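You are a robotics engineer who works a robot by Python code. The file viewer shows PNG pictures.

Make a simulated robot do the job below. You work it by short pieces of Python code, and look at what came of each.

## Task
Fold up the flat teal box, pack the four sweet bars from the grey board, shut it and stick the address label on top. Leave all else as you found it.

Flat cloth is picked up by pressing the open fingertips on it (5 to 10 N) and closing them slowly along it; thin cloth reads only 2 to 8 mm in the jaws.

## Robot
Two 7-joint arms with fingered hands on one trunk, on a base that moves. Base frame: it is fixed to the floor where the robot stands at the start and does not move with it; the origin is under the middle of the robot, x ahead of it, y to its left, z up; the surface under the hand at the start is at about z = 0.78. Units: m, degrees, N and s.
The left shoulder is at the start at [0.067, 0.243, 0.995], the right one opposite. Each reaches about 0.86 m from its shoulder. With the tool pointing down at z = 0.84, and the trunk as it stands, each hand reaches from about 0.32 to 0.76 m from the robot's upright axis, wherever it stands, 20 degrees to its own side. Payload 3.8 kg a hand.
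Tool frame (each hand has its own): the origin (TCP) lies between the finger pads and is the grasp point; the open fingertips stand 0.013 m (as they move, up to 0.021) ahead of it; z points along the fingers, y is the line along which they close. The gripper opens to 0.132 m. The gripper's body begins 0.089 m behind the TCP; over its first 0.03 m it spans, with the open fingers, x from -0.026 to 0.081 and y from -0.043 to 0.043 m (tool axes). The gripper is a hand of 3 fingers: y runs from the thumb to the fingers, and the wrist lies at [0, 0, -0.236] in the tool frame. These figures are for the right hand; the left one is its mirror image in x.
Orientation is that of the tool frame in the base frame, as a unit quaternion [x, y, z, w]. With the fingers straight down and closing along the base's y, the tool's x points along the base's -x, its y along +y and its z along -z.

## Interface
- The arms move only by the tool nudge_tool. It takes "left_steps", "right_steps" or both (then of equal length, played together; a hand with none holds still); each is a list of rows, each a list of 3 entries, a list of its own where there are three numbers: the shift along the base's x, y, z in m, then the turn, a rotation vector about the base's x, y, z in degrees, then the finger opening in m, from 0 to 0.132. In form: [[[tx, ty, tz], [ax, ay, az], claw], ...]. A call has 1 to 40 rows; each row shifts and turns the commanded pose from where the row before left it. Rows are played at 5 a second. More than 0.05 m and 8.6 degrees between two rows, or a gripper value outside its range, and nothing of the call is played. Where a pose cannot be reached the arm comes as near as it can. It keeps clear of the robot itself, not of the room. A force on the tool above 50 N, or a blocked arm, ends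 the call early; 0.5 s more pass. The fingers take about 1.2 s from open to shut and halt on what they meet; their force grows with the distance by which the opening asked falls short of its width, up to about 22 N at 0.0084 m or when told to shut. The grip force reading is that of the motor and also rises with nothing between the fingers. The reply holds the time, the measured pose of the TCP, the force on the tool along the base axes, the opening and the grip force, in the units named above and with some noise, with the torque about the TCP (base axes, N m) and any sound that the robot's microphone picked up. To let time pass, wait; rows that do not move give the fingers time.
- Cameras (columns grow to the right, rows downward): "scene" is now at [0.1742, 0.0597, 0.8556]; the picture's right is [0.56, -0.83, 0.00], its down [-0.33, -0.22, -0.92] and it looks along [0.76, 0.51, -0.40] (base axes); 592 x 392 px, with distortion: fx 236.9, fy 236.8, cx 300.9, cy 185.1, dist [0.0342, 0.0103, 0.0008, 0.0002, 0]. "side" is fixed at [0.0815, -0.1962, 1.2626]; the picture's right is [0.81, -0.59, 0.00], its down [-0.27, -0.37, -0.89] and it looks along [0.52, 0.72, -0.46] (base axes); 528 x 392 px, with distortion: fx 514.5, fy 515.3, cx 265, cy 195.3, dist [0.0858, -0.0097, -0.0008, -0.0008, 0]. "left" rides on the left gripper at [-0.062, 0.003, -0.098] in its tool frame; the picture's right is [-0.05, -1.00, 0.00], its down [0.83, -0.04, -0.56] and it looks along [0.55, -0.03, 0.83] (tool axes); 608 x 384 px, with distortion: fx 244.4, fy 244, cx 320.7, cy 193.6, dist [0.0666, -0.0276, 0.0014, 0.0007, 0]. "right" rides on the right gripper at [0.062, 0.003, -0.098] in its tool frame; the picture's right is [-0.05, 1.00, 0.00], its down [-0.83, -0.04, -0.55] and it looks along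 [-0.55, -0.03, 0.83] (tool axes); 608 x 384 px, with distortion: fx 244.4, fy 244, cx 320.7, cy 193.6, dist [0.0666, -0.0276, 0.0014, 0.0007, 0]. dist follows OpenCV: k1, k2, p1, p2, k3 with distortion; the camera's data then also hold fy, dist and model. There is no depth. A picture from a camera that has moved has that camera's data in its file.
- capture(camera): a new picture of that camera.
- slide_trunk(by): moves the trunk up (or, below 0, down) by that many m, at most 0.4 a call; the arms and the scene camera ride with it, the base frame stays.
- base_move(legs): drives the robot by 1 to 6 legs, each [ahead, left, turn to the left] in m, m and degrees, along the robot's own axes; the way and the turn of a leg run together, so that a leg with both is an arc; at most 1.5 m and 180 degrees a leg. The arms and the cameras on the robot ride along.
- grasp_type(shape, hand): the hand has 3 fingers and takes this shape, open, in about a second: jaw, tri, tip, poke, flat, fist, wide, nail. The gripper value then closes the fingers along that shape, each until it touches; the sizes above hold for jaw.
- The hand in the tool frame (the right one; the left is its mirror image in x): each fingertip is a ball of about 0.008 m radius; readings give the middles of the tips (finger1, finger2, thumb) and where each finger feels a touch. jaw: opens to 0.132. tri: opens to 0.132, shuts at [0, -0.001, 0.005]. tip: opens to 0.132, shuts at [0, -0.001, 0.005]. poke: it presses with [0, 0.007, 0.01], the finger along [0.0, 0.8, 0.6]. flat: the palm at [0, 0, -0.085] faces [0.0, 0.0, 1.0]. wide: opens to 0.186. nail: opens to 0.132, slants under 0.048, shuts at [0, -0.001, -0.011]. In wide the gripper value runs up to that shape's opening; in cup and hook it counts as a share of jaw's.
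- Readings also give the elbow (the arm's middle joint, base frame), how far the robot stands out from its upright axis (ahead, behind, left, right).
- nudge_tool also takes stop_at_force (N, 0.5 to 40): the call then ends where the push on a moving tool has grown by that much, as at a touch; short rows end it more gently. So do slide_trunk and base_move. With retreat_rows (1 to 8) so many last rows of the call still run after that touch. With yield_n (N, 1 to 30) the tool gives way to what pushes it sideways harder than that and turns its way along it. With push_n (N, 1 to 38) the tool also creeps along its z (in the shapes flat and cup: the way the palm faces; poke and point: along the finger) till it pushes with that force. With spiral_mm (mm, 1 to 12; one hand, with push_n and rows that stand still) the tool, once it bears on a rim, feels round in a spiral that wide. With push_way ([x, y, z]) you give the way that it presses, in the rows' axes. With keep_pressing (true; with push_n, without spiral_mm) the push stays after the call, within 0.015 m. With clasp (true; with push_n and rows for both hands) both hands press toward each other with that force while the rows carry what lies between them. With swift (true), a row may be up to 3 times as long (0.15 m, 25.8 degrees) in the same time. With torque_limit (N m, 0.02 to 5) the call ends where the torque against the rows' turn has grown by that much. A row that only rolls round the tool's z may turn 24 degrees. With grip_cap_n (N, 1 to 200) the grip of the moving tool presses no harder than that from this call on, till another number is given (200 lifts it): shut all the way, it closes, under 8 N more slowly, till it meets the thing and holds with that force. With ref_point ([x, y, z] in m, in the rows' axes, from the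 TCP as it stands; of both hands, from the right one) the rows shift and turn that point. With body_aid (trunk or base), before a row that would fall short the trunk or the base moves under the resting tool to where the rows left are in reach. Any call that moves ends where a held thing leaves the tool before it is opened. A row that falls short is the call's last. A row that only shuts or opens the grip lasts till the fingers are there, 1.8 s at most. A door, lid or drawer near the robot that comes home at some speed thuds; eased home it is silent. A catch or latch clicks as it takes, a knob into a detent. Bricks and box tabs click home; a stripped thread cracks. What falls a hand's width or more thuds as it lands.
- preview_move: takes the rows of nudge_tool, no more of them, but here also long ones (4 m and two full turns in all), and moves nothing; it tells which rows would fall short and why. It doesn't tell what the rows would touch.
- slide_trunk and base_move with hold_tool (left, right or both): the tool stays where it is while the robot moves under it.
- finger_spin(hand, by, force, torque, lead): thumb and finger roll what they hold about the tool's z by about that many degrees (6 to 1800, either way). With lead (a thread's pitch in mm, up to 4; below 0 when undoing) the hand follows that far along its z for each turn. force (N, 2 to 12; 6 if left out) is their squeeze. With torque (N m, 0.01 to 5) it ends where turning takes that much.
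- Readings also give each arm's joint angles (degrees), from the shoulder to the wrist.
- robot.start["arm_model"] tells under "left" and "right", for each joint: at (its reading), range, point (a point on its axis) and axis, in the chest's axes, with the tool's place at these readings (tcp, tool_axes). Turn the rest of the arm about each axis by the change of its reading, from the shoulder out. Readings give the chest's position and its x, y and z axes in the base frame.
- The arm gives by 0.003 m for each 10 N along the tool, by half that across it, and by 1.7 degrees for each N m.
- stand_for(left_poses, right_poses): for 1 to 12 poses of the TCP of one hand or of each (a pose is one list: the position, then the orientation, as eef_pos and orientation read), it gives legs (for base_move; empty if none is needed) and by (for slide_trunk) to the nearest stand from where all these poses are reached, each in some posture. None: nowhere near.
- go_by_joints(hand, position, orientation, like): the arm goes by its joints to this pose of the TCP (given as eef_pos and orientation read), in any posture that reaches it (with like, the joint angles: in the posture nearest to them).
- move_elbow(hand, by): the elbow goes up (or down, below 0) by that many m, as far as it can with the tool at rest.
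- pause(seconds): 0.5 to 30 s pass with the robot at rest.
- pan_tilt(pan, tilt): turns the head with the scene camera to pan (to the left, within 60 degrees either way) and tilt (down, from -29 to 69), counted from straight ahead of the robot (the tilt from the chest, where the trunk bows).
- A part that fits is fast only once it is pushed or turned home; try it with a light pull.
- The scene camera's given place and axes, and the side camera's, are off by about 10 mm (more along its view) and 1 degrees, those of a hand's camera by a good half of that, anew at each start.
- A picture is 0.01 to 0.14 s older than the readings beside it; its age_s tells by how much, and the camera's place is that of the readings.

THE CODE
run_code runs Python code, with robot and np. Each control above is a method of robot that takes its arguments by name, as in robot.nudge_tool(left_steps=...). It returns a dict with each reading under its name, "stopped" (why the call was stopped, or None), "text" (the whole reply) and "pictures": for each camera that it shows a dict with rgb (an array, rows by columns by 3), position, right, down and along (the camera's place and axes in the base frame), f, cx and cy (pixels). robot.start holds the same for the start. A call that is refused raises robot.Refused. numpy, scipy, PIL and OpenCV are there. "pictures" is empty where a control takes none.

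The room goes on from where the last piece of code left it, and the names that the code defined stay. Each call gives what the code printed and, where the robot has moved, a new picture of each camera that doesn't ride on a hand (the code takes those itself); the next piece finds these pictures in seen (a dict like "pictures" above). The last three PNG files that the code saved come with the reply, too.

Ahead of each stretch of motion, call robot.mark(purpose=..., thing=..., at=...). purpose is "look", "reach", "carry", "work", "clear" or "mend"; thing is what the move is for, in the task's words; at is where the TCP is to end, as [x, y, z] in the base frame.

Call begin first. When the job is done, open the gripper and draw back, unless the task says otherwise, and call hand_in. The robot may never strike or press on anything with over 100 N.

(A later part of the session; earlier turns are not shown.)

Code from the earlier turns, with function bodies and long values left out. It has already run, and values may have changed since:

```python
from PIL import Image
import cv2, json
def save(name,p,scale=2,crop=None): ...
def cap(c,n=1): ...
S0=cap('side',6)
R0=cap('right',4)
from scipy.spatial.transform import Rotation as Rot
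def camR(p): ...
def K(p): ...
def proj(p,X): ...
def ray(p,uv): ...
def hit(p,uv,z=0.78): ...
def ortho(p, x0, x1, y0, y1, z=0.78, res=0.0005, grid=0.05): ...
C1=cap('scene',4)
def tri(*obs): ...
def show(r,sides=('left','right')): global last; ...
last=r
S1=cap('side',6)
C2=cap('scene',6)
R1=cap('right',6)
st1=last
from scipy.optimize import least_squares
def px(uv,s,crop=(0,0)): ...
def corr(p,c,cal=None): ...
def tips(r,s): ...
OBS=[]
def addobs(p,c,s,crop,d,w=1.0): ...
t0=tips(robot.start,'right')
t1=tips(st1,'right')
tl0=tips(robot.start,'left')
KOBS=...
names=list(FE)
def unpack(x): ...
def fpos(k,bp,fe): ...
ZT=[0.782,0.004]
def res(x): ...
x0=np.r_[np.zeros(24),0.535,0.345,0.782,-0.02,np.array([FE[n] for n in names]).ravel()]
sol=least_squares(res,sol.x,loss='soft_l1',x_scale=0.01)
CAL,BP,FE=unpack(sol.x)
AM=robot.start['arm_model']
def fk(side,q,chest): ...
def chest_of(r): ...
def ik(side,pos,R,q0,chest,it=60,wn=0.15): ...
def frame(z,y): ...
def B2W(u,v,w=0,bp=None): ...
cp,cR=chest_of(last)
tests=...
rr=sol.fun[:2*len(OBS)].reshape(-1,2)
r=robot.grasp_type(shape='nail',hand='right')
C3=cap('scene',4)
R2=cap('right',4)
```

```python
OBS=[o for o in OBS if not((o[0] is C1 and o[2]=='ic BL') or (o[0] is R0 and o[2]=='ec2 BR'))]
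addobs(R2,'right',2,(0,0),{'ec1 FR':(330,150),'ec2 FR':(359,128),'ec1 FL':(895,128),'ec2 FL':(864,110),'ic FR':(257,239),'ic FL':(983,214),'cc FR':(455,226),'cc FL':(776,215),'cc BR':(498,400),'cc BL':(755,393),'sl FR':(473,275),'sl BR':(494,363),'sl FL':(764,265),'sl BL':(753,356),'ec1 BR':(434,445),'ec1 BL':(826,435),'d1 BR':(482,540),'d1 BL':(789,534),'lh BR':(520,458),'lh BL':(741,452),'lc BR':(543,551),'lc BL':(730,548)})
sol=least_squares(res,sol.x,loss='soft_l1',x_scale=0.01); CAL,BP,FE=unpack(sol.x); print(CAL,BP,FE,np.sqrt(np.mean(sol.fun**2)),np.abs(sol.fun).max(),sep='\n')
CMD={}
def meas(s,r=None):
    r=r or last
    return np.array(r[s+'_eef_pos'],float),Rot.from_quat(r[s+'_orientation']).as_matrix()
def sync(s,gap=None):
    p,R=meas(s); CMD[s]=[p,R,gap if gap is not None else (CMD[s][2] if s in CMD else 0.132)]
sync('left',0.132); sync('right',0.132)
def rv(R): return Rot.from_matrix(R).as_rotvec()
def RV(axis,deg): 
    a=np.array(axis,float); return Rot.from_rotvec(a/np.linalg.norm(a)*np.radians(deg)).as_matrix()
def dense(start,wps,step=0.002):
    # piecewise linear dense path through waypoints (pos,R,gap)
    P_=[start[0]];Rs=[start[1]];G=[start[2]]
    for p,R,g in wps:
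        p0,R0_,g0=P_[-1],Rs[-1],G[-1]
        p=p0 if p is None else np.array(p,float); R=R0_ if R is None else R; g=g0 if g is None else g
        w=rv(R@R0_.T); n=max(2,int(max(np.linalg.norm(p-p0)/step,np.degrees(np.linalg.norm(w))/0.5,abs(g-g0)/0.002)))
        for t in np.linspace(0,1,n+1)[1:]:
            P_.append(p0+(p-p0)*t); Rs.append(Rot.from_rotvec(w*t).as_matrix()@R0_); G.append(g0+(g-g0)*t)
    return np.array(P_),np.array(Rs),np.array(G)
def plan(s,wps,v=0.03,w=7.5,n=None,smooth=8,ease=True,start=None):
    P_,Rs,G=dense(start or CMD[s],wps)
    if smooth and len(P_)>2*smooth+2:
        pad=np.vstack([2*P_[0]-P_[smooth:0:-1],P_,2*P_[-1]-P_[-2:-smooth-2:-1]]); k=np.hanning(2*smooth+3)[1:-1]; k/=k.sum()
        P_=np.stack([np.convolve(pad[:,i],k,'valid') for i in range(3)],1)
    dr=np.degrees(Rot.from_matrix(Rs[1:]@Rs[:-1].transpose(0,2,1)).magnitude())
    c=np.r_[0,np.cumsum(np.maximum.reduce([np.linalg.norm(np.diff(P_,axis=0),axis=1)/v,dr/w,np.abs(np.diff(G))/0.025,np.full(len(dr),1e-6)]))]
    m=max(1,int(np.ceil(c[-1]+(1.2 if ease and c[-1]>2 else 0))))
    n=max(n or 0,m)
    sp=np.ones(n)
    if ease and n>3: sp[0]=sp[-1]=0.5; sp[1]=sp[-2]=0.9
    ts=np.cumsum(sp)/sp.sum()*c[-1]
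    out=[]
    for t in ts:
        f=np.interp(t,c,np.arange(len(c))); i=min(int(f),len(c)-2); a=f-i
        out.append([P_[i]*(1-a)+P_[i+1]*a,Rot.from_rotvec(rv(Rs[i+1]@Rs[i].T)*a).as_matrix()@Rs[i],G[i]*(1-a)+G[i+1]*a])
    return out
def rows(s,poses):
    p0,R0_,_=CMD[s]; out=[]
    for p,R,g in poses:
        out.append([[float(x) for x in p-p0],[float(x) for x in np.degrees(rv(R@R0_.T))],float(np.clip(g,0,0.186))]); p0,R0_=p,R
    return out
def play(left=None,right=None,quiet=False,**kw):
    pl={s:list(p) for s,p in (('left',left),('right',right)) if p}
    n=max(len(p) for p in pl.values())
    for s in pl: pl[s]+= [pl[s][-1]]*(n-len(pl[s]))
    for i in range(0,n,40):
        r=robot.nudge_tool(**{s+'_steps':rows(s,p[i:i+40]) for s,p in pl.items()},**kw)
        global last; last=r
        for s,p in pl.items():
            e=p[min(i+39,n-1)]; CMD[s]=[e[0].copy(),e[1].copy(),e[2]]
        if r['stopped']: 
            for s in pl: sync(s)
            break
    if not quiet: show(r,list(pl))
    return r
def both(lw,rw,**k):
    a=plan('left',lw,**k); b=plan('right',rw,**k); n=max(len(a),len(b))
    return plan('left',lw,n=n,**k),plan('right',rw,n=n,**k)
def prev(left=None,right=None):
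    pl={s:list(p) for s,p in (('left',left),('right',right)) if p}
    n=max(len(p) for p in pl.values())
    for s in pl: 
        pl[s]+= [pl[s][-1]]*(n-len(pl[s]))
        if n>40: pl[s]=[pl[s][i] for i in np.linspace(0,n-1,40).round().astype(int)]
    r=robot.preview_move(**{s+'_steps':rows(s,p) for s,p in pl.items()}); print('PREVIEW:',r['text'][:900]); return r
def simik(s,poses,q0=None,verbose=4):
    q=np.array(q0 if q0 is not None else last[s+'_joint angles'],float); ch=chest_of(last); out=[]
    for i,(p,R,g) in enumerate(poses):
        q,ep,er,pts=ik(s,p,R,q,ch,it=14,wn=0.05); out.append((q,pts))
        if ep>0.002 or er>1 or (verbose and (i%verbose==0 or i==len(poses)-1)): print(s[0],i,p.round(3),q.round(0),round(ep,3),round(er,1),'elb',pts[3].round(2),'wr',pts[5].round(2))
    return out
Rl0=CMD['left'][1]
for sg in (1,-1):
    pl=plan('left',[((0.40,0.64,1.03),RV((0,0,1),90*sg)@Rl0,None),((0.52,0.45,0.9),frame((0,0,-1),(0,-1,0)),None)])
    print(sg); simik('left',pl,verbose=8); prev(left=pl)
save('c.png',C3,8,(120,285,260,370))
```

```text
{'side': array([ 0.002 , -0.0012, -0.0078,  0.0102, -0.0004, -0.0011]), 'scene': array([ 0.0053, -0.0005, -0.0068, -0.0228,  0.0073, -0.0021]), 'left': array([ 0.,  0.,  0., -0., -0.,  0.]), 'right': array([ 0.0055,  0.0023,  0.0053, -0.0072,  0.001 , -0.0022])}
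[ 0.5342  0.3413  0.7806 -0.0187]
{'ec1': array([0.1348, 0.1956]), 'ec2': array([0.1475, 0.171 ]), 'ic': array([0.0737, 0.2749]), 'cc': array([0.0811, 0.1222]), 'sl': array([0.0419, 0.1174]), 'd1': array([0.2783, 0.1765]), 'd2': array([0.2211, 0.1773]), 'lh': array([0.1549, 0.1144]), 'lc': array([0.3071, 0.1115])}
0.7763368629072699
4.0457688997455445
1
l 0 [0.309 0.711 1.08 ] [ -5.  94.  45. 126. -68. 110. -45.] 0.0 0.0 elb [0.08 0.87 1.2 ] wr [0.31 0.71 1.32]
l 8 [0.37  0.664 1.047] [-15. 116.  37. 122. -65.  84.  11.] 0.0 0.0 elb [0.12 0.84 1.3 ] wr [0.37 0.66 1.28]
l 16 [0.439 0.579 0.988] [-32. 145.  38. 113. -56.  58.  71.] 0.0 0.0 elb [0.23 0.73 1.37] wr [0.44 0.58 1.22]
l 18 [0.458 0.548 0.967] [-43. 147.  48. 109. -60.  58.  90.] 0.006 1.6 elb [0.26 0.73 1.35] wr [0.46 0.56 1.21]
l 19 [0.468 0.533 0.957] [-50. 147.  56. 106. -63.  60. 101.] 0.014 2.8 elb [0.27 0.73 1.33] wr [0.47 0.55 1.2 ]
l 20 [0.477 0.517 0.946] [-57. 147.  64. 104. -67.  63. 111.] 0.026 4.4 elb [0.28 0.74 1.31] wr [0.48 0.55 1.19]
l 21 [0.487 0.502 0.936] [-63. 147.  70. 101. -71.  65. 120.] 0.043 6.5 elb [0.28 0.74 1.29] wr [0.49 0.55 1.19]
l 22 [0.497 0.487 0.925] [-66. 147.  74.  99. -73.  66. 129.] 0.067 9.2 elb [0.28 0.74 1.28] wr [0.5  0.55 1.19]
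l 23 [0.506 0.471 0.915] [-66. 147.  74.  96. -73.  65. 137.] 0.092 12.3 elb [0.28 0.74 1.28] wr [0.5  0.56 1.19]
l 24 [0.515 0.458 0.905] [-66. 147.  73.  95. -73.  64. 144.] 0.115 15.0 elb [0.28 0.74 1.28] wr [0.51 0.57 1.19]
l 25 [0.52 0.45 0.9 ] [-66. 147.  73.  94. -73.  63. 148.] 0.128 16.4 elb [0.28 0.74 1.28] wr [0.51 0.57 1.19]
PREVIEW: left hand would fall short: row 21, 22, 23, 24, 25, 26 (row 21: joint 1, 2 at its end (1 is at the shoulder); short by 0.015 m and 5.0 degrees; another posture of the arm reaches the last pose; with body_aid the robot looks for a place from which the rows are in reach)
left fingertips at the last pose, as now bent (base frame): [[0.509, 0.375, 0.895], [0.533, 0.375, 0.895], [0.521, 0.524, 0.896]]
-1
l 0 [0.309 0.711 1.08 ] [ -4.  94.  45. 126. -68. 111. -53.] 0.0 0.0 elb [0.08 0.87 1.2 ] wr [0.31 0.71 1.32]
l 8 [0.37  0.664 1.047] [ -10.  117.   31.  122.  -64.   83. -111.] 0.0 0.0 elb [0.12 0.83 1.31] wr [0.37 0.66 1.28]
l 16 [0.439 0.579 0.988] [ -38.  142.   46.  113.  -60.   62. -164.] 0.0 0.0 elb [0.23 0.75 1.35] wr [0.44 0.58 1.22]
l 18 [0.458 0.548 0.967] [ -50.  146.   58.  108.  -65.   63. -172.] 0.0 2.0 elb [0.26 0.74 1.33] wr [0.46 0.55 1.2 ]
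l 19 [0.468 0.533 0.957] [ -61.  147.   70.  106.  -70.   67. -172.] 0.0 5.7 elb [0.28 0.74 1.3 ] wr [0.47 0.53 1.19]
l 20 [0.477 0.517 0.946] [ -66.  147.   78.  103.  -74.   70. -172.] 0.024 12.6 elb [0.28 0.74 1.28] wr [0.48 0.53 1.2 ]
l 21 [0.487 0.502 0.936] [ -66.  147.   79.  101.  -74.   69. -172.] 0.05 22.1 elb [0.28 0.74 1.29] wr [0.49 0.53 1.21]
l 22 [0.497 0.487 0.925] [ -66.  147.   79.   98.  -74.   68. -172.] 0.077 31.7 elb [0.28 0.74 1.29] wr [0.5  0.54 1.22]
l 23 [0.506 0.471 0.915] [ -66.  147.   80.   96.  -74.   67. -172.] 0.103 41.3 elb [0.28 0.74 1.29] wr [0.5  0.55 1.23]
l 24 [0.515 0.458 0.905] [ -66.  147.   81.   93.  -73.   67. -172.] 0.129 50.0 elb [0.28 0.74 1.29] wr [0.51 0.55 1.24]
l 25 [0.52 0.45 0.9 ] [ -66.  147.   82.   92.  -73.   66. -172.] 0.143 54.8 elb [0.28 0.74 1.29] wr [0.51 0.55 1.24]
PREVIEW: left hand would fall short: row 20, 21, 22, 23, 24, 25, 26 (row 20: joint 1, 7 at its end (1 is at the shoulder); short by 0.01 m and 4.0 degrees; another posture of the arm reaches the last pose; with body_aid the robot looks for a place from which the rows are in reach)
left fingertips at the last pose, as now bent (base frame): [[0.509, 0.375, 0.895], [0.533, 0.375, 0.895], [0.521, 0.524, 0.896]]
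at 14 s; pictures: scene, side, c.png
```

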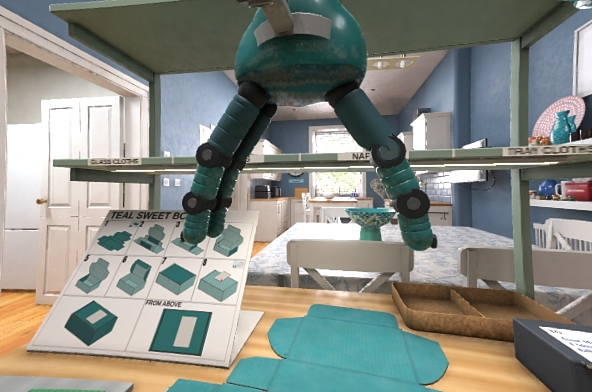

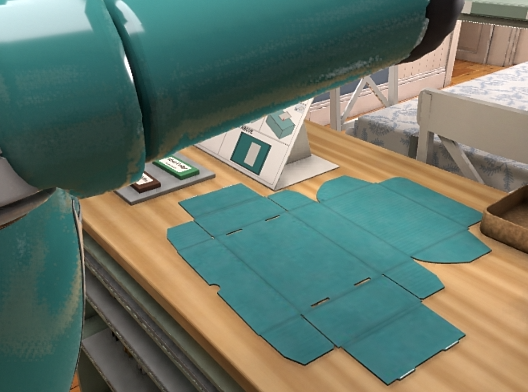

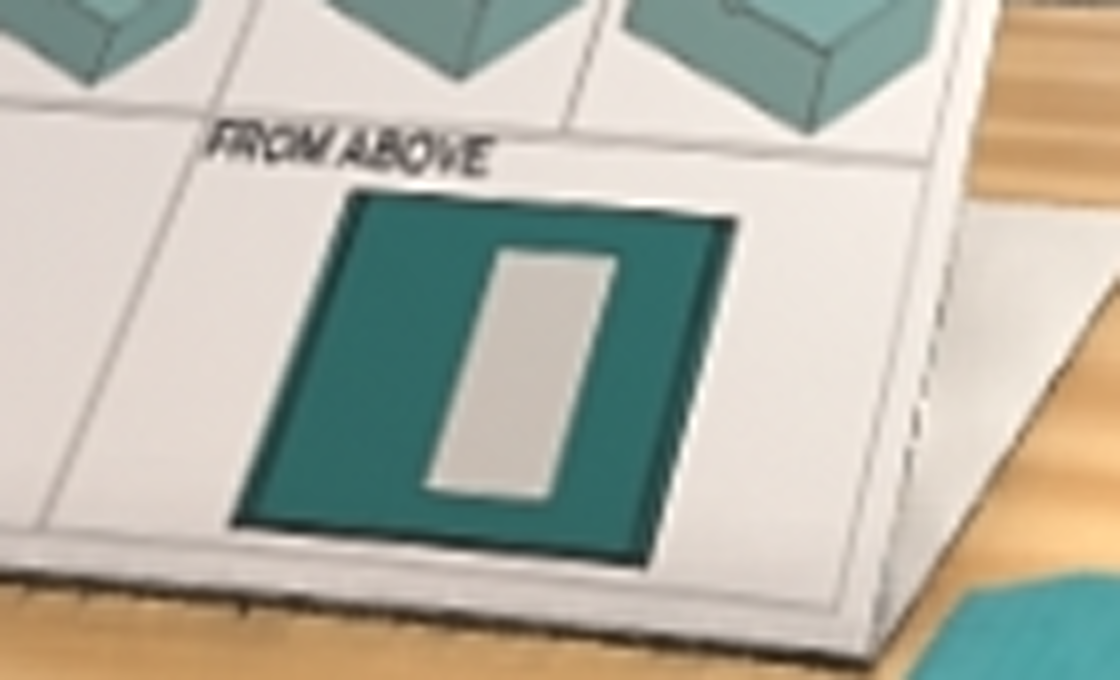

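```python
robot.mark(purpose='reach',thing='front wall of the teal box',at=[0.385,0.32,1.045])
r=play(right=plan('right',[((0.385,0.32,1.045),frame((0,0,-1),(0,1,0)),0.036)],n=7))
print(r['right_fingertips'])
C4=cap('scene',6); st4=last
uv=proj(corr(C4,'scene'),tips(last,'right')); print(uv)
c=uv.mean(0).astype(int)
save('c.png',C4,5,(max(0,c[0]-120),max(0,c[1]-190),c[0]+120,min(392,c[1]+40)))
save('r.png',cap('right',4),2)
```

```text
t 16.3 stopped None
right pos [0.3845, 0.3201, 1.0454] q [0.0, 1.0, -0.001, 0.001] F [-0.4, 0.3, 0.1] gap 0.0506 grip 0.1 nail J [104.1, 35.5, -62.4, 111.2, 101.0, -98.7, 9.4]
  >> right joints allow a turn about the tool's z of: [210.0, -180.0]
  >> stops so far: 1
[[0.0128, 0.028, -0.0103], [-0.0116, 0.0278, -0.0098], [0.0007, -0.037, -0.0041]]
[[303.4014 264.3905]
 [311.8149 253.1583]
 [434.7151 278.7767]]
at 17 s; pictures: scene, side, c.png, r.png
```

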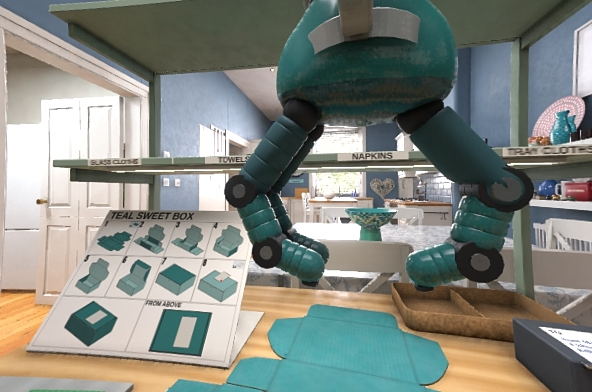

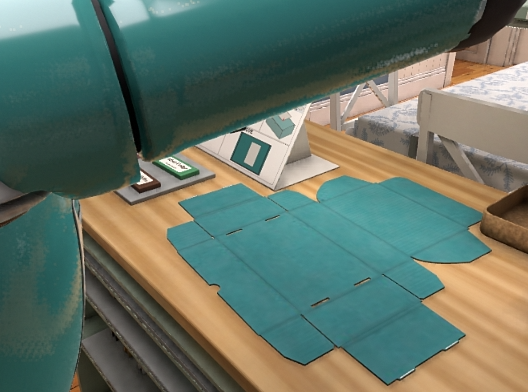

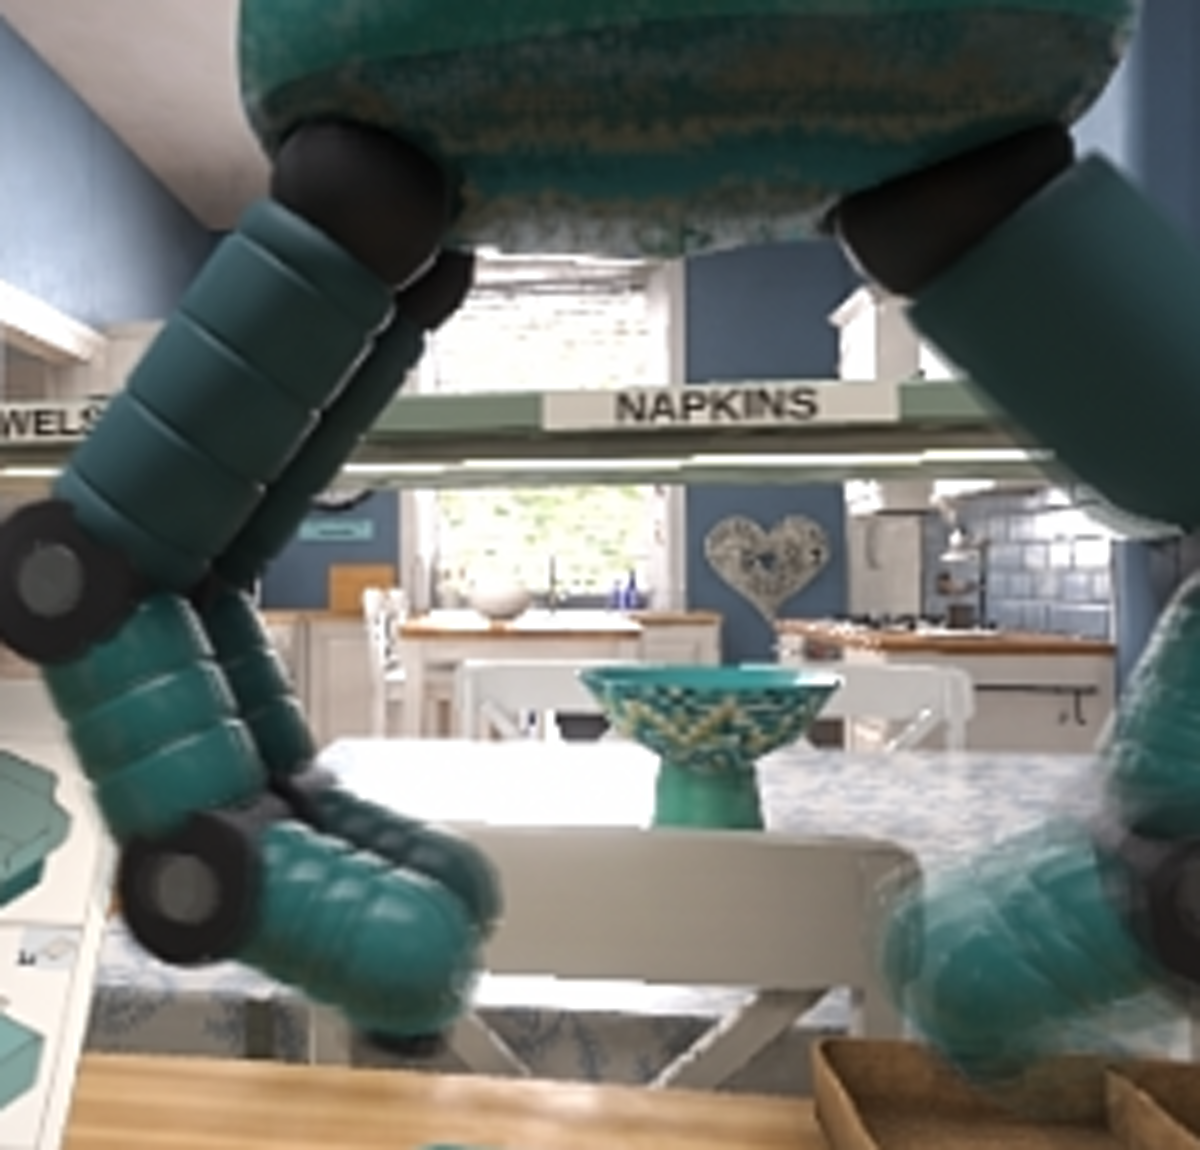

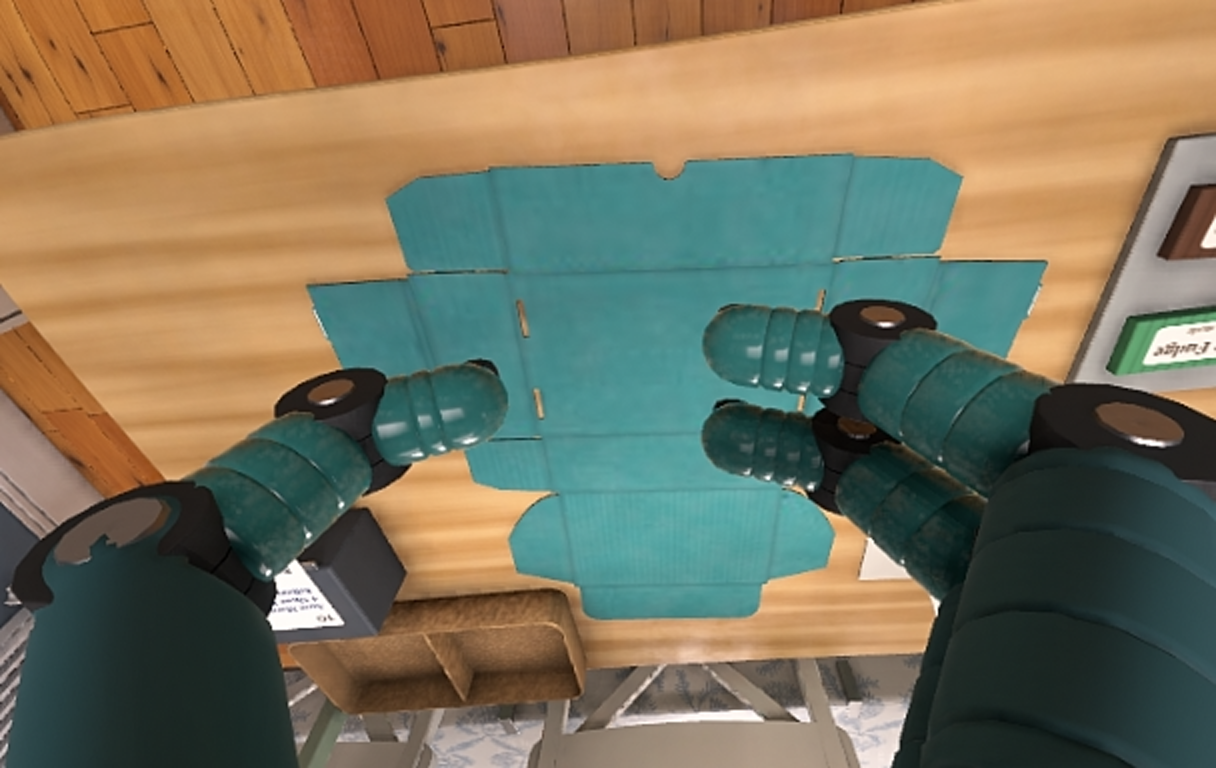

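```python
r=robot.capture(camera='scene'); print(r['text'])
if 'right_fingertips' in r: last=r
C4=cap('scene',6); st4=last
def planeview(p,O,ex,ey,xr,yr,res=0.0001,grid=0.01):
    xs=np.arange(xr[0],xr[1],res); ys=np.arange(yr[0],yr[1],res)
    Y,X=np.meshgrid(ys,xs,indexing='ij')
    uv=proj(p,O+X[...,None]*np.array(ex)+Y[...,None]*np.array(ey)).astype(np.float32)
    im=np.ascontiguousarray(cv2.remap(p['rgb'],uv[...,0],uv[...,1],cv2.INTER_CUBIC)); ov=im.copy()
    for x in np.arange(np.ceil(xr[0]/grid)*grid,xr[1],grid):
        c=int(round((x-xr[0])/res)); cv2.line(ov,(c,0),(c,im.shape[0]),(255,255,0),1)
        for I in (im,ov): cv2.putText(I,'%d'%round(x*1000),(c+2,12),0,0.45,(255,0,0),1)
    for y in np.arange(np.ceil(yr[0]/grid)*grid,yr[1],grid):
        c=int(round((y-yr[0])/res)); cv2.line(ov,(0,c),(im.shape[1],c),(255,255,0),1)
        for I in (im,ov): cv2.putText(I,'%d'%round(y*1000),(2,c-2),0,0.45,(255,0,0),1)
    return cv2.addWeighted(im,0.75,ov,0.25,0)
p,R=meas('right')
Image.fromarray(planeview(corr(C4,'scene'),p,R[:,1],R[:,2],(-0.08,0.0),(-0.11,0.02),res=0.00012)).save('a.png')
Image.fromarray(planeview(corr(C4,'scene'),p+0.0125*R[:,0],R[:,1],R[:,2],(0.0,0.08),(-0.11,0.02),res=0.00012)).save('b.png')
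save('c.png',C4,6,(240,190,500,310))
```

```text
taken
at 17 s; pictures: a.png, b.png, c.png
```

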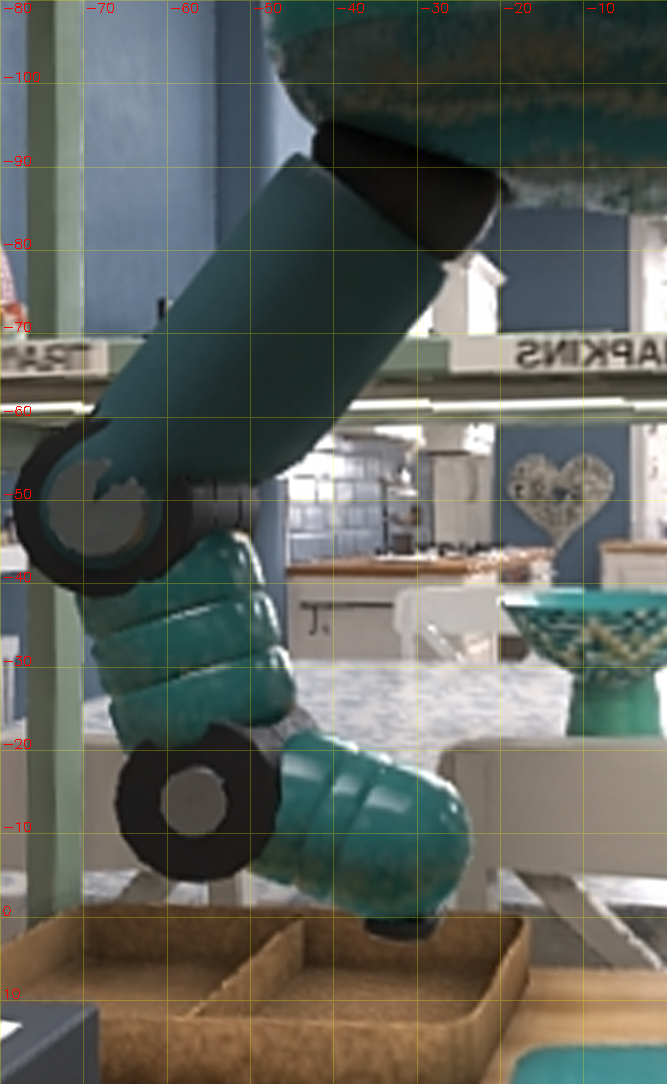

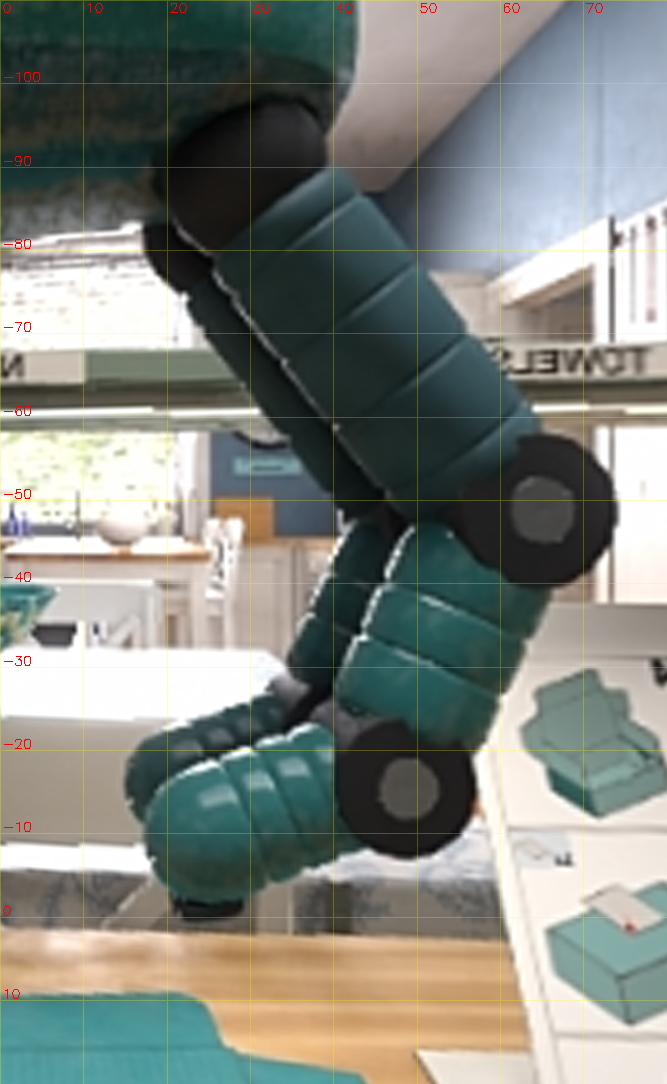

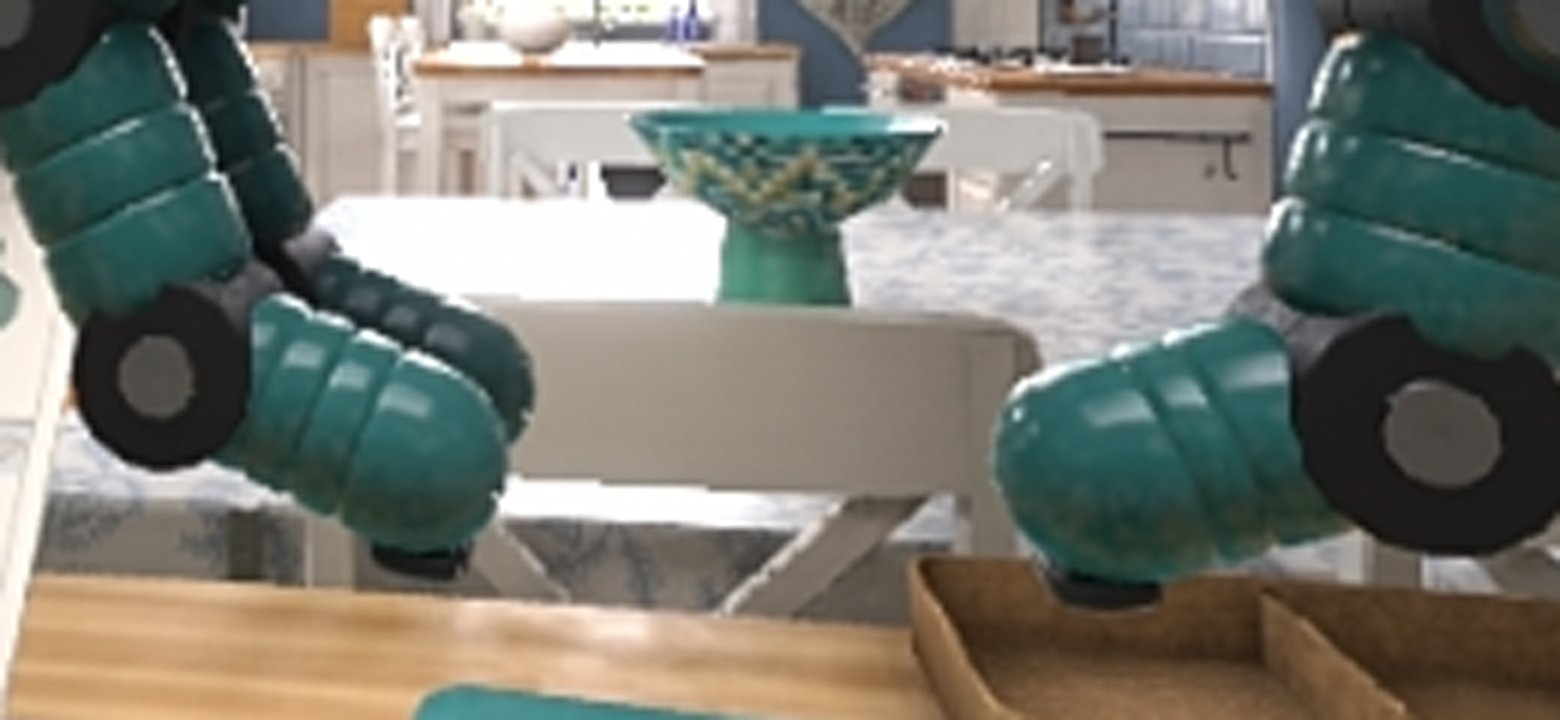

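```python
YAW=BP[3]
def Bv(u,v,w=0): 
    c,s=np.cos(BP[3]),np.sin(BP[3]); return np.array([c*u-s*v,s*u+c*v,w])
def BF(z,y): return frame(Bv(*z),Bv(*y))
ch=chest_of(last)
pH=B2W(0.035,0.06,0.07); RH=BF((0,0,-1),(0,1,0))
qH,ep,er,pts=ik('left',pH,RH,[75,35,70,85,-73,82,-22],ch); print(qH,ep,er,pts[3])
q0=np.array(last['left_joint angles'])
for t in np.linspace(0,1,9):
    p,R,pts,_=fk('left',q0+(qH-q0)*t,ch); print(round(t,2),p.round(3),R[:,2].round(2),'elb',pts[3].round(2),'wr',pts[5].round(2))
print(fk('right',last['right_joint angles'],ch)[2])
```

```text
[  82.1088   37.2246  -68.0033   79.3089 -101.5987   86.7221  -33.3634] 4.871083751574258e-16 3.2553867785230424e-14 [0.3872 0.636  1.1099]
0.0 [0.306 0.714 1.082] [-0. -0. -1.] elb [0.08 0.87 1.19] wr [0.31 0.71 1.32]
0.12 [0.344 0.711 1.05 ] [ 0.02 -0.16 -0.99] elb [0.1  0.87 1.15] wr [0.34 0.75 1.28]
0.25 [0.385 0.692 1.012] [ 0.01 -0.29 -0.96] elb [0.13 0.86 1.11] wr [0.38 0.76 1.24]
0.38 [0.428 0.657 0.974] [-0.01 -0.37 -0.93] elb [0.17 0.84 1.08] wr [0.43 0.74 1.19]
0.5 [0.466 0.606 0.938] [-0.05 -0.41 -0.91] elb [0.22 0.82 1.06] wr [0.48 0.7  1.15]
0.62 [0.498 0.546 0.906] [-0.1  -0.39 -0.92] elb [0.27 0.78 1.05] wr [0.52 0.64 1.12]
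0.75 [0.523 0.486 0.88 ] [-0.12 -0.31 -0.94] elb [0.32 0.74 1.06] wr [0.55 0.56 1.1 ]
0.88 [0.545 0.436 0.861] [-0.1  -0.17 -0.98] elb [0.36 0.69 1.08] wr [0.57 0.48 1.09]
1.0 [0.57  0.401 0.851] [-0. -0. -1.] elb [0.39 0.64 1.11] wr [0.57 0.4  1.09]
[[0.0616 0.1334 1.1651]
 [0.086  0.072  1.1849]
 [0.1794 0.0498 1.1968]
 [0.4032 0.0262 1.2308]
 [0.4166 0.1229 1.2507]
 [0.3839 0.3204 1.2811]
 [0.384  0.3204 1.2262]]
at 17 s; pictures: none, as the robot has not moved
```

```python
robot.mark(purpose='reach',thing='floor of the teal box, to hold it down',at=[float(x) for x in B2W(0.035,0.06,0.013)])
r=robot.grasp_type(shape='nail',hand='left')
pH=B2W(0.035,0.06,0.075)
r=robot.go_by_joints(hand='left',position=[float(x) for x in pH],orientation=[float(x) for x in Rot.from_matrix(RH).as_quat()],like=[float(x) for x in qH]); show(r)
CMD['left']=[pH,RH,0.132]
print(last['right_fingertips'],last['right_finger_gap'])
L1=cap('left',4); stL1=last
save('l.png',L1,2)
tilt=3.0
RF=RV(Bv(0,1,0),-tilt)@BF((0,0,-1),(1,0,0))
print(RF)
plR=plan('right',[(B2W(-0.155,-0.085,0.08),RF,None),(B2W(-0.14,-0.095,0.03),RF,None)])
simik('right',plR); prev(right=plR)
```

```text
t 21.7 stopped None
left pos [0.5692, 0.4006, 0.8547] q [0.01, 1.0, 0.0, -0.003] F [0.0, -0.2, 0.5] gap 0.1318 grip 0.1 nail J [82.7, 37.6, -68.0, 79.6, -101.0, 87.1, -33.3]
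right pos [0.3844, 0.32, 1.0451] q [-0.001, 1.0, -0.001, 0.001] F [-0.1, 0.1, 0.1] gap 0.0343 grip 0.0 nail J [104.3, 35.5, -62.3, 111.3, 101.1, -98.8, 9.5]
  >> stops so far: 1
[[0.0116, 0.0254, -0.0108], [-0.0118, 0.0267, -0.0109], [0.0006, -0.0269, -0.0116]] 0.0343
[[ 0.0187  0.9985  0.0523]
 [ 0.9998 -0.0187 -0.001 ]
 [ 0.      0.0523 -0.9986]]
r 0 [0.385 0.318 1.038] [104.  36. -64. 112. 101. -97.  13.] 0.0 0.0 elb [0.4  0.02 1.23] wr [0.38 0.32 1.27]
r 4 [0.382 0.299 0.982] [102.  40. -72. 118.  96. -89.  41.] 0.0 0.0 elb [ 0.4  -0.    1.22] wr [0.38 0.3  1.22]
r 8 [0.38  0.281 0.925] [ 98.  42. -79. 122.  88. -83.  70.] 0.0 0.0 elb [ 0.4  -0.02  1.2 ] wr [0.37 0.28 1.16]
r 12 [0.378 0.262 0.869] [ 92.  42. -85. 123.  78. -80.  99.] 0.0 0.0 elb [ 0.39 -0.03  1.17] wr [0.37 0.26 1.1 ]
r 15 [0.392 0.249 0.811] [ 87.  42. -89. 118.  71. -75.  99.] 0.0 0.0 elb [ 0.39 -0.04  1.13] wr [0.38 0.25 1.05]
PREVIEW: every row is in reach
right fingertips at the last pose, as now bent (base frame): [[0.417, 0.26, 0.824], [0.416, 0.236, 0.824], [0.364, 0.249, 0.821]]
at 22 s; pictures: scene, side, l.png
```

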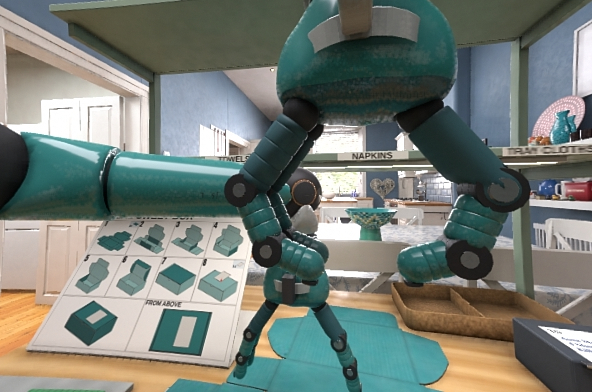

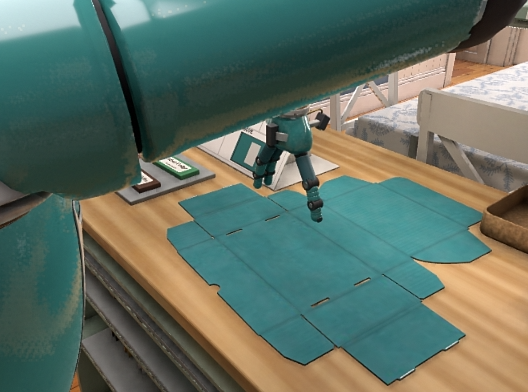

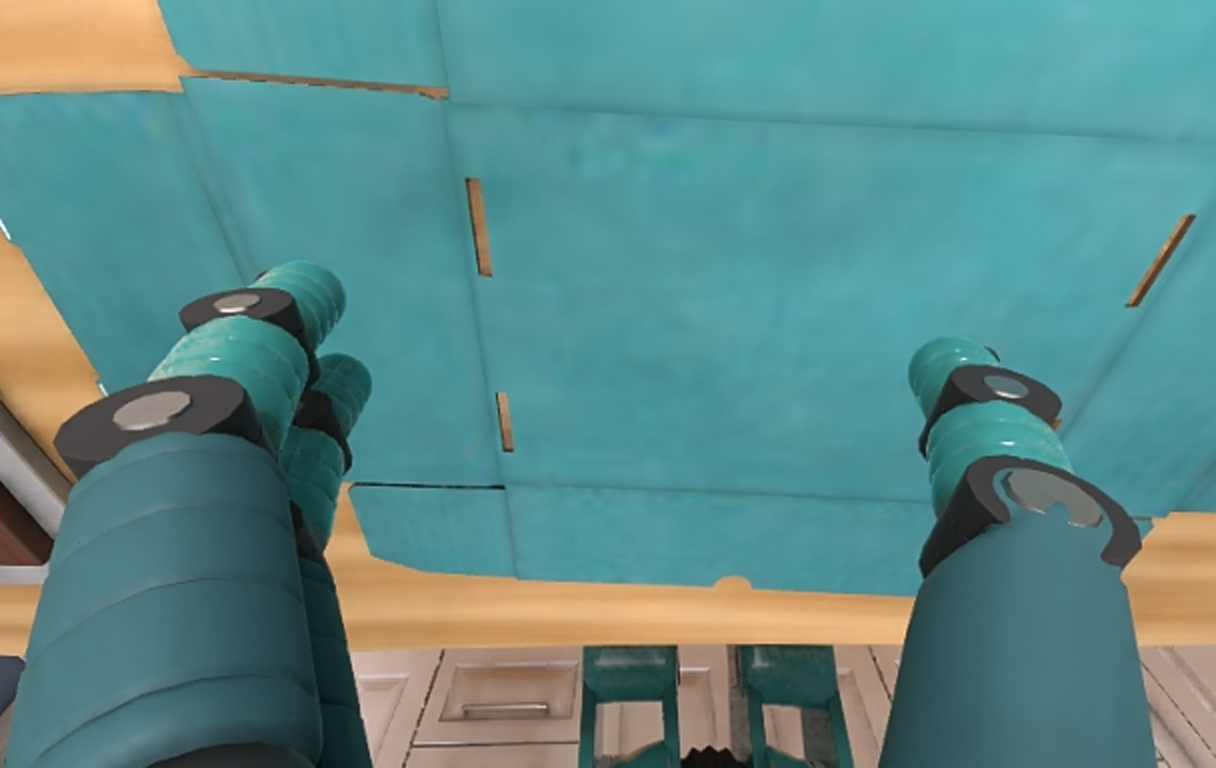

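```python
robot.mark(purpose='reach',thing='front wall of the teal box',at=[float(x) for x in B2W(-0.138,-0.095,0.015)])
robot.pan_tilt(pan=5,tilt=38)
a,b=both([(B2W(0.035,0.06,0.03),RH,0.08)],[(B2W(-0.15,-0.085,0.08),RF,None),(B2W(-0.138,-0.095,0.015),RF,None)])
r=play(left=a,right=b)
robot.mark(purpose='work',thing='hold down the floor of the teal box',at=[float(x) for x in B2W(0.035,0.06,0.013)])
r=play(left=plan('left',[(B2W(0.035,0.06,0.004),RH,None)],v=0.004,ease=False),stop_at_force=4)
print(last['left_fingertips'],tips(last,'left'))
R3=cap('right',4); st3=last
save('r.png',R3,2)
```

```text
t 26.8 stopped None
left pos [0.5706, 0.4005, 0.8117] q [0.01, 1.0, -0.001, -0.002] F [0.2, -0.3, -0.3] gap 0.0792 grip 0.1 nail J [79.6, 35.3, -70.0, 76.3, -103.7, 83.0, -34.7]
right pos [0.3937, 0.2491, 0.7961] q [0.712, 0.701, 0.019, 0.019] F [0.3, -1.4, -0.5] gap 0.0343 grip 0.1 nail J [78.4, 40.5, -82.6, 116.8, 66.2, -81.0, 95.8]
  >> left joints allow a turn about the tool's z of: [130.0, -230.0]
  >> right joints allow a turn about the tool's z of: [100.0, -280.0]
  >> stops so far: 1
t 28.5 stopped stopped in row 6 (left hand): the force on the tool changed by as much as was asked; the commanded pose now lies on the row's line, as far along as the tool got
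left pos [0.5693, 0.4006, 0.7964] q [0.01, 1.0, 0.001, -0.003] F [-0.9, -0.6, 0.9] gap 0.0796 grip 0.0 nail J [78.7, 34.5, -70.7, 75.1, -104.5, 81.7, -35.1]
  >> left_touch: [[-0.0146, 0.05, 0.0142], -, -]
  >> left joints allow a turn about the tool's z of: [130.0, -230.0]
  >> stops so far: 1
  >> stopped in row 6 (left hand): the force on the tool changed by as much as was asked; the commanded pose now lies on the row's line, as far along as the tool got
[[-0.0118, 0.0485, 0.0052], [0.0122, 0.0478, 0.0051], [0.001, -0.0483, 0.0037]] [[0.582  0.4489 0.7912]
 [0.558  0.4486 0.7915]
 [0.5673 0.3523 0.7926]]
at 28 s; pictures: scene, side, r.png
```

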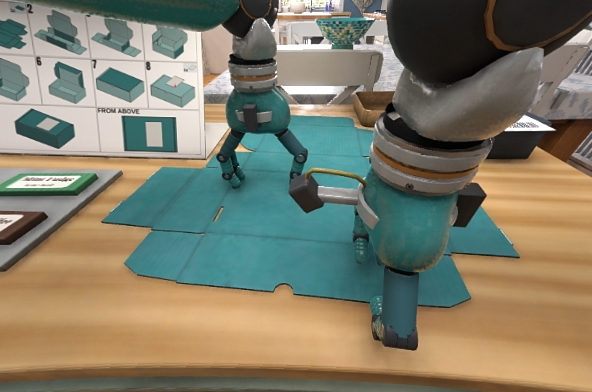

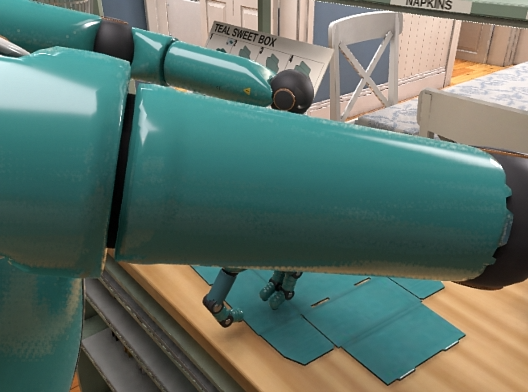

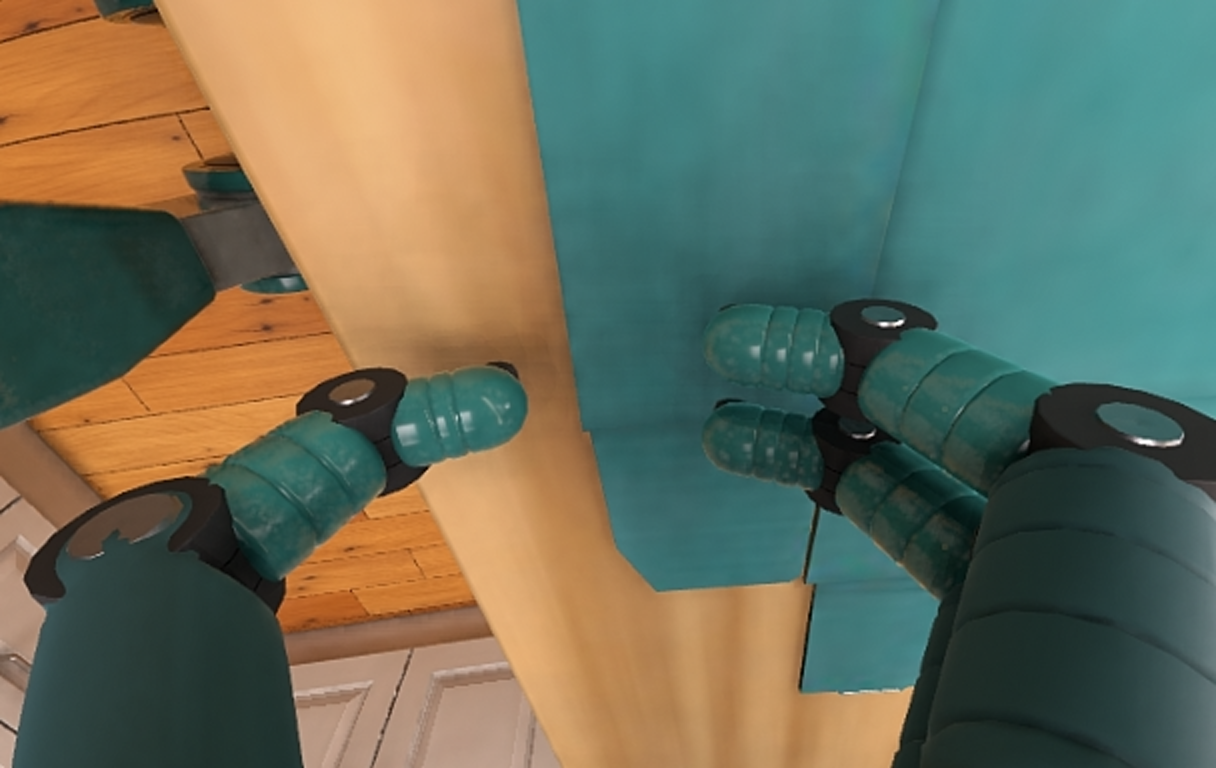

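```python
def play(left=None,right=None,quiet=False,**kw):
    global last
    pl={s:list(p) for s,p in (('left',left),('right',right)) if p}
    n=max(len(p) for p in pl.values())
    for s in pl: pl[s]+= [pl[s][-1]]*(n-len(pl[s]))
    for i in range(0,n,40):
        r=robot.nudge_tool(**{s+'_steps':rows(s,p[i:i+40]) for s,p in pl.items()},**kw); last=r
        old={s:CMD[s] for s in pl}
        for s,p in pl.items():
            e=p[min(i+39,n-1)]; CMD[s]=[e[0].copy(),e[1].copy(),e[2]]
        if r['stopped']:
            import re
            m=re.search(r'row (\d+)',r['stopped']); k=int(m.group(1))-1+i if m else None
            for s in pl:
                if "row's line" in r['stopped'] and k is not None:
                    seq=[old[s]]+pl[s][i:k+1]; P_,Rs,G=dense(seq[0],seq[1:],step=0.0003)
                    j=np.argmin(np.linalg.norm(P_-meas(s)[0],axis=1)); CMD[s]=[P_[j],Rs[j],pl[s][k][2]]
                else: sync(s,pl[s][k][2] if k is not None else None)
            break
    if not quiet: show(r,list(pl))
    return r
def still(s,n=2,gap=None): return [[CMD[s][0],CMD[s][1],CMD[s][2] if gap is None else gap]]*n
r=play(left=still('left',5),push_n=15,keep_pressing=True)
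print(tips(last,'left'))
C5=cap('scene',5)
save('c.png',C5,4,(80,130,400,320))
ZT=[0.782,0.0005]
FE['fe']=np.array([0.153,0.121]); names=list(FE)
addobs(R2,'right',2,(0,0),{'fe FR':(430,118),'fe FL':(788,105)})
addobs(L1,'left',2,(0,0),{'fe FL':(515,579),'cc BL':(448,93),'cc FL':(504,487),'sl BL':(480,227),'sl FL':(505,421),'sl BR':(1160,260),'ec1 FL':(371,555),'ec2 FL':(418,571)})
addobs(R3,'right',2,(0,0),{'fe FR':(582,431),'ec2 FR':(616,549),'ec1 FR':(657,591),'ic FR':(803,691)})
KOBS+=[(L1,'left',tips(stL1,'left')[2],px((952,384),2),0.3),(L1,'left',tips(stL1,'left')[0],px((303,303),2),0.3),(R3,'right',tips(st3,'right')[2],px((487,404),2),0.4),(R3,'right',tips(st3,'right')[0],px((743,345),2),0.4),(R3,'right',tips(st3,'right')[1],px((737,438),2),0.4)]
def refit():
    global sol,CAL,BP,FE
    x0=np.r_[np.concatenate([CAL[c] for c in ['side','scene','left','right']]),BP,np.array([FE[n] for n in names]).ravel()]
    sol=least_squares(res,x0,loss='soft_l1',x_scale=0.01); CAL,BP,FE=unpack(sol.x)
    print(CAL,BP,FE,np.sqrt(np.mean(sol.fun**2)),sep='\n')
    rr=sol.fun[:2*len(OBS)].reshape(-1,2)
    print([(OBS[i][1],OBS[i][2],rr[i].round(1)) for i in range(len(OBS)) if np.abs(rr[i]).max()>2.5], sol.fun[2*len(OBS):2*len(OBS)+2*len(KOBS)].round(1))
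refit()
def W2B(X):
    c,s=np.cos(BP[3]),np.sin(BP[3]); d=np.asarray(X)-BP[:3]
    return np.stack([c*d[...,0]+s*d[...,1],-s*d[...,0]+c*d[...,1],d[...,2]],-1)
print(W2B(hit(corr(R3,'right'),[px(u,2) for u in [(518,5),(548,210),(566,330),(582,431),(936,5),(880,260)]],0.782)))
print(W2B(tips(last,'right')))
```

```text
t 29.8 stopped None
left pos [0.5705, 0.4008, 0.7959] q [0.008, 1.0, 0.006, 0.001] F [-1.8, 0.0, 15.5] gap 0.0811 grip 0.0 nail J [78.8, 34.0, -70.9, 74.5, -104.8, 81.8, -35.0]
  >> left_mean force: [-2.09, 0.28, 14.17]
  >> left_touch: [[-0.0119, 0.051, 0.0137], [0.0105, 0.0509, 0.0143], [0.0009, -0.0551, 0.013]]
  >> right_mean force: [0.13, 0.11, -0.01]
  >> left joints allow a turn about the tool's z of: [130.0, -230.0]
  >> stops so far: 1
[[0.5831 0.4499 0.7918]
 [0.5587 0.45   0.7914]
 [0.5687 0.3526 0.7916]]
{'side': array([ 0.0007, -0.0012, -0.008 ,  0.0103, -0.0031, -0.0016]), 'scene': array([ 0.005 , -0.001 , -0.0067, -0.0225,  0.0046, -0.001 ]), 'left': array([-0.0011,  0.0034,  0.0039, -0.    , -0.0031, -0.0011]), 'right': array([ 0.0059,  0.0007,  0.0053, -0.0035,  0.0049, -0.0033])}
[ 0.5341  0.3397  0.7815 -0.021 ]
{'ec1': array([0.1347, 0.1953]), 'ec2': array([0.1474, 0.1712]), 'ic': array([0.0735, 0.2744]), 'cc': array([0.0808, 0.1215]), 'sl': array([0.042 , 0.1171]), 'd1': array([0.2782, 0.1762]), 'd2': array([0.2209, 0.177 ]), 'lh': array([0.1547, 0.1142]), 'lc': array([0.3071, 0.1114]), 'fe': array([0.1526, 0.1211])}
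1.002063043722021
[('scene', 'lc BL', array([-4. , -1.2])), ('right', 'lh BR', array([ 3.6, -0.2])), ('left', 'ec2 FL', array([3.6, 0.1])), ('right', 'ec1 FR', array([-0.6, -2.5]))] [ 0.  -1.7 -1.   1.6 -0.8  0.5  0.4 -3.  -0.4  0.1  1.1 -0.4  1.3  0.4  0.8  1.2  1.6  0.8 -1.1 -0.1  0.4 -0.1 -0.2 -0.5  0.5  1.8  0.2 -1.7  0.6 -2.8  3.
  0.2  2.7 -0.6  4.5 -0.3]
[[-0.1522 -0.0271  0.0005]
 [-0.1526 -0.0607  0.0005]
 [-0.1529 -0.089   0.0005]
 [-0.1528 -0.1207  0.0005]
 [-0.079  -0.0312  0.0005]
 [-0.0784 -0.0771  0.0005]]
[[-0.116  -0.0824  0.0265]
 [-0.1146 -0.1058  0.0266]
 [-0.1682 -0.0936  0.0245]]
at 30 s; pictures: scene, side, c.png
```

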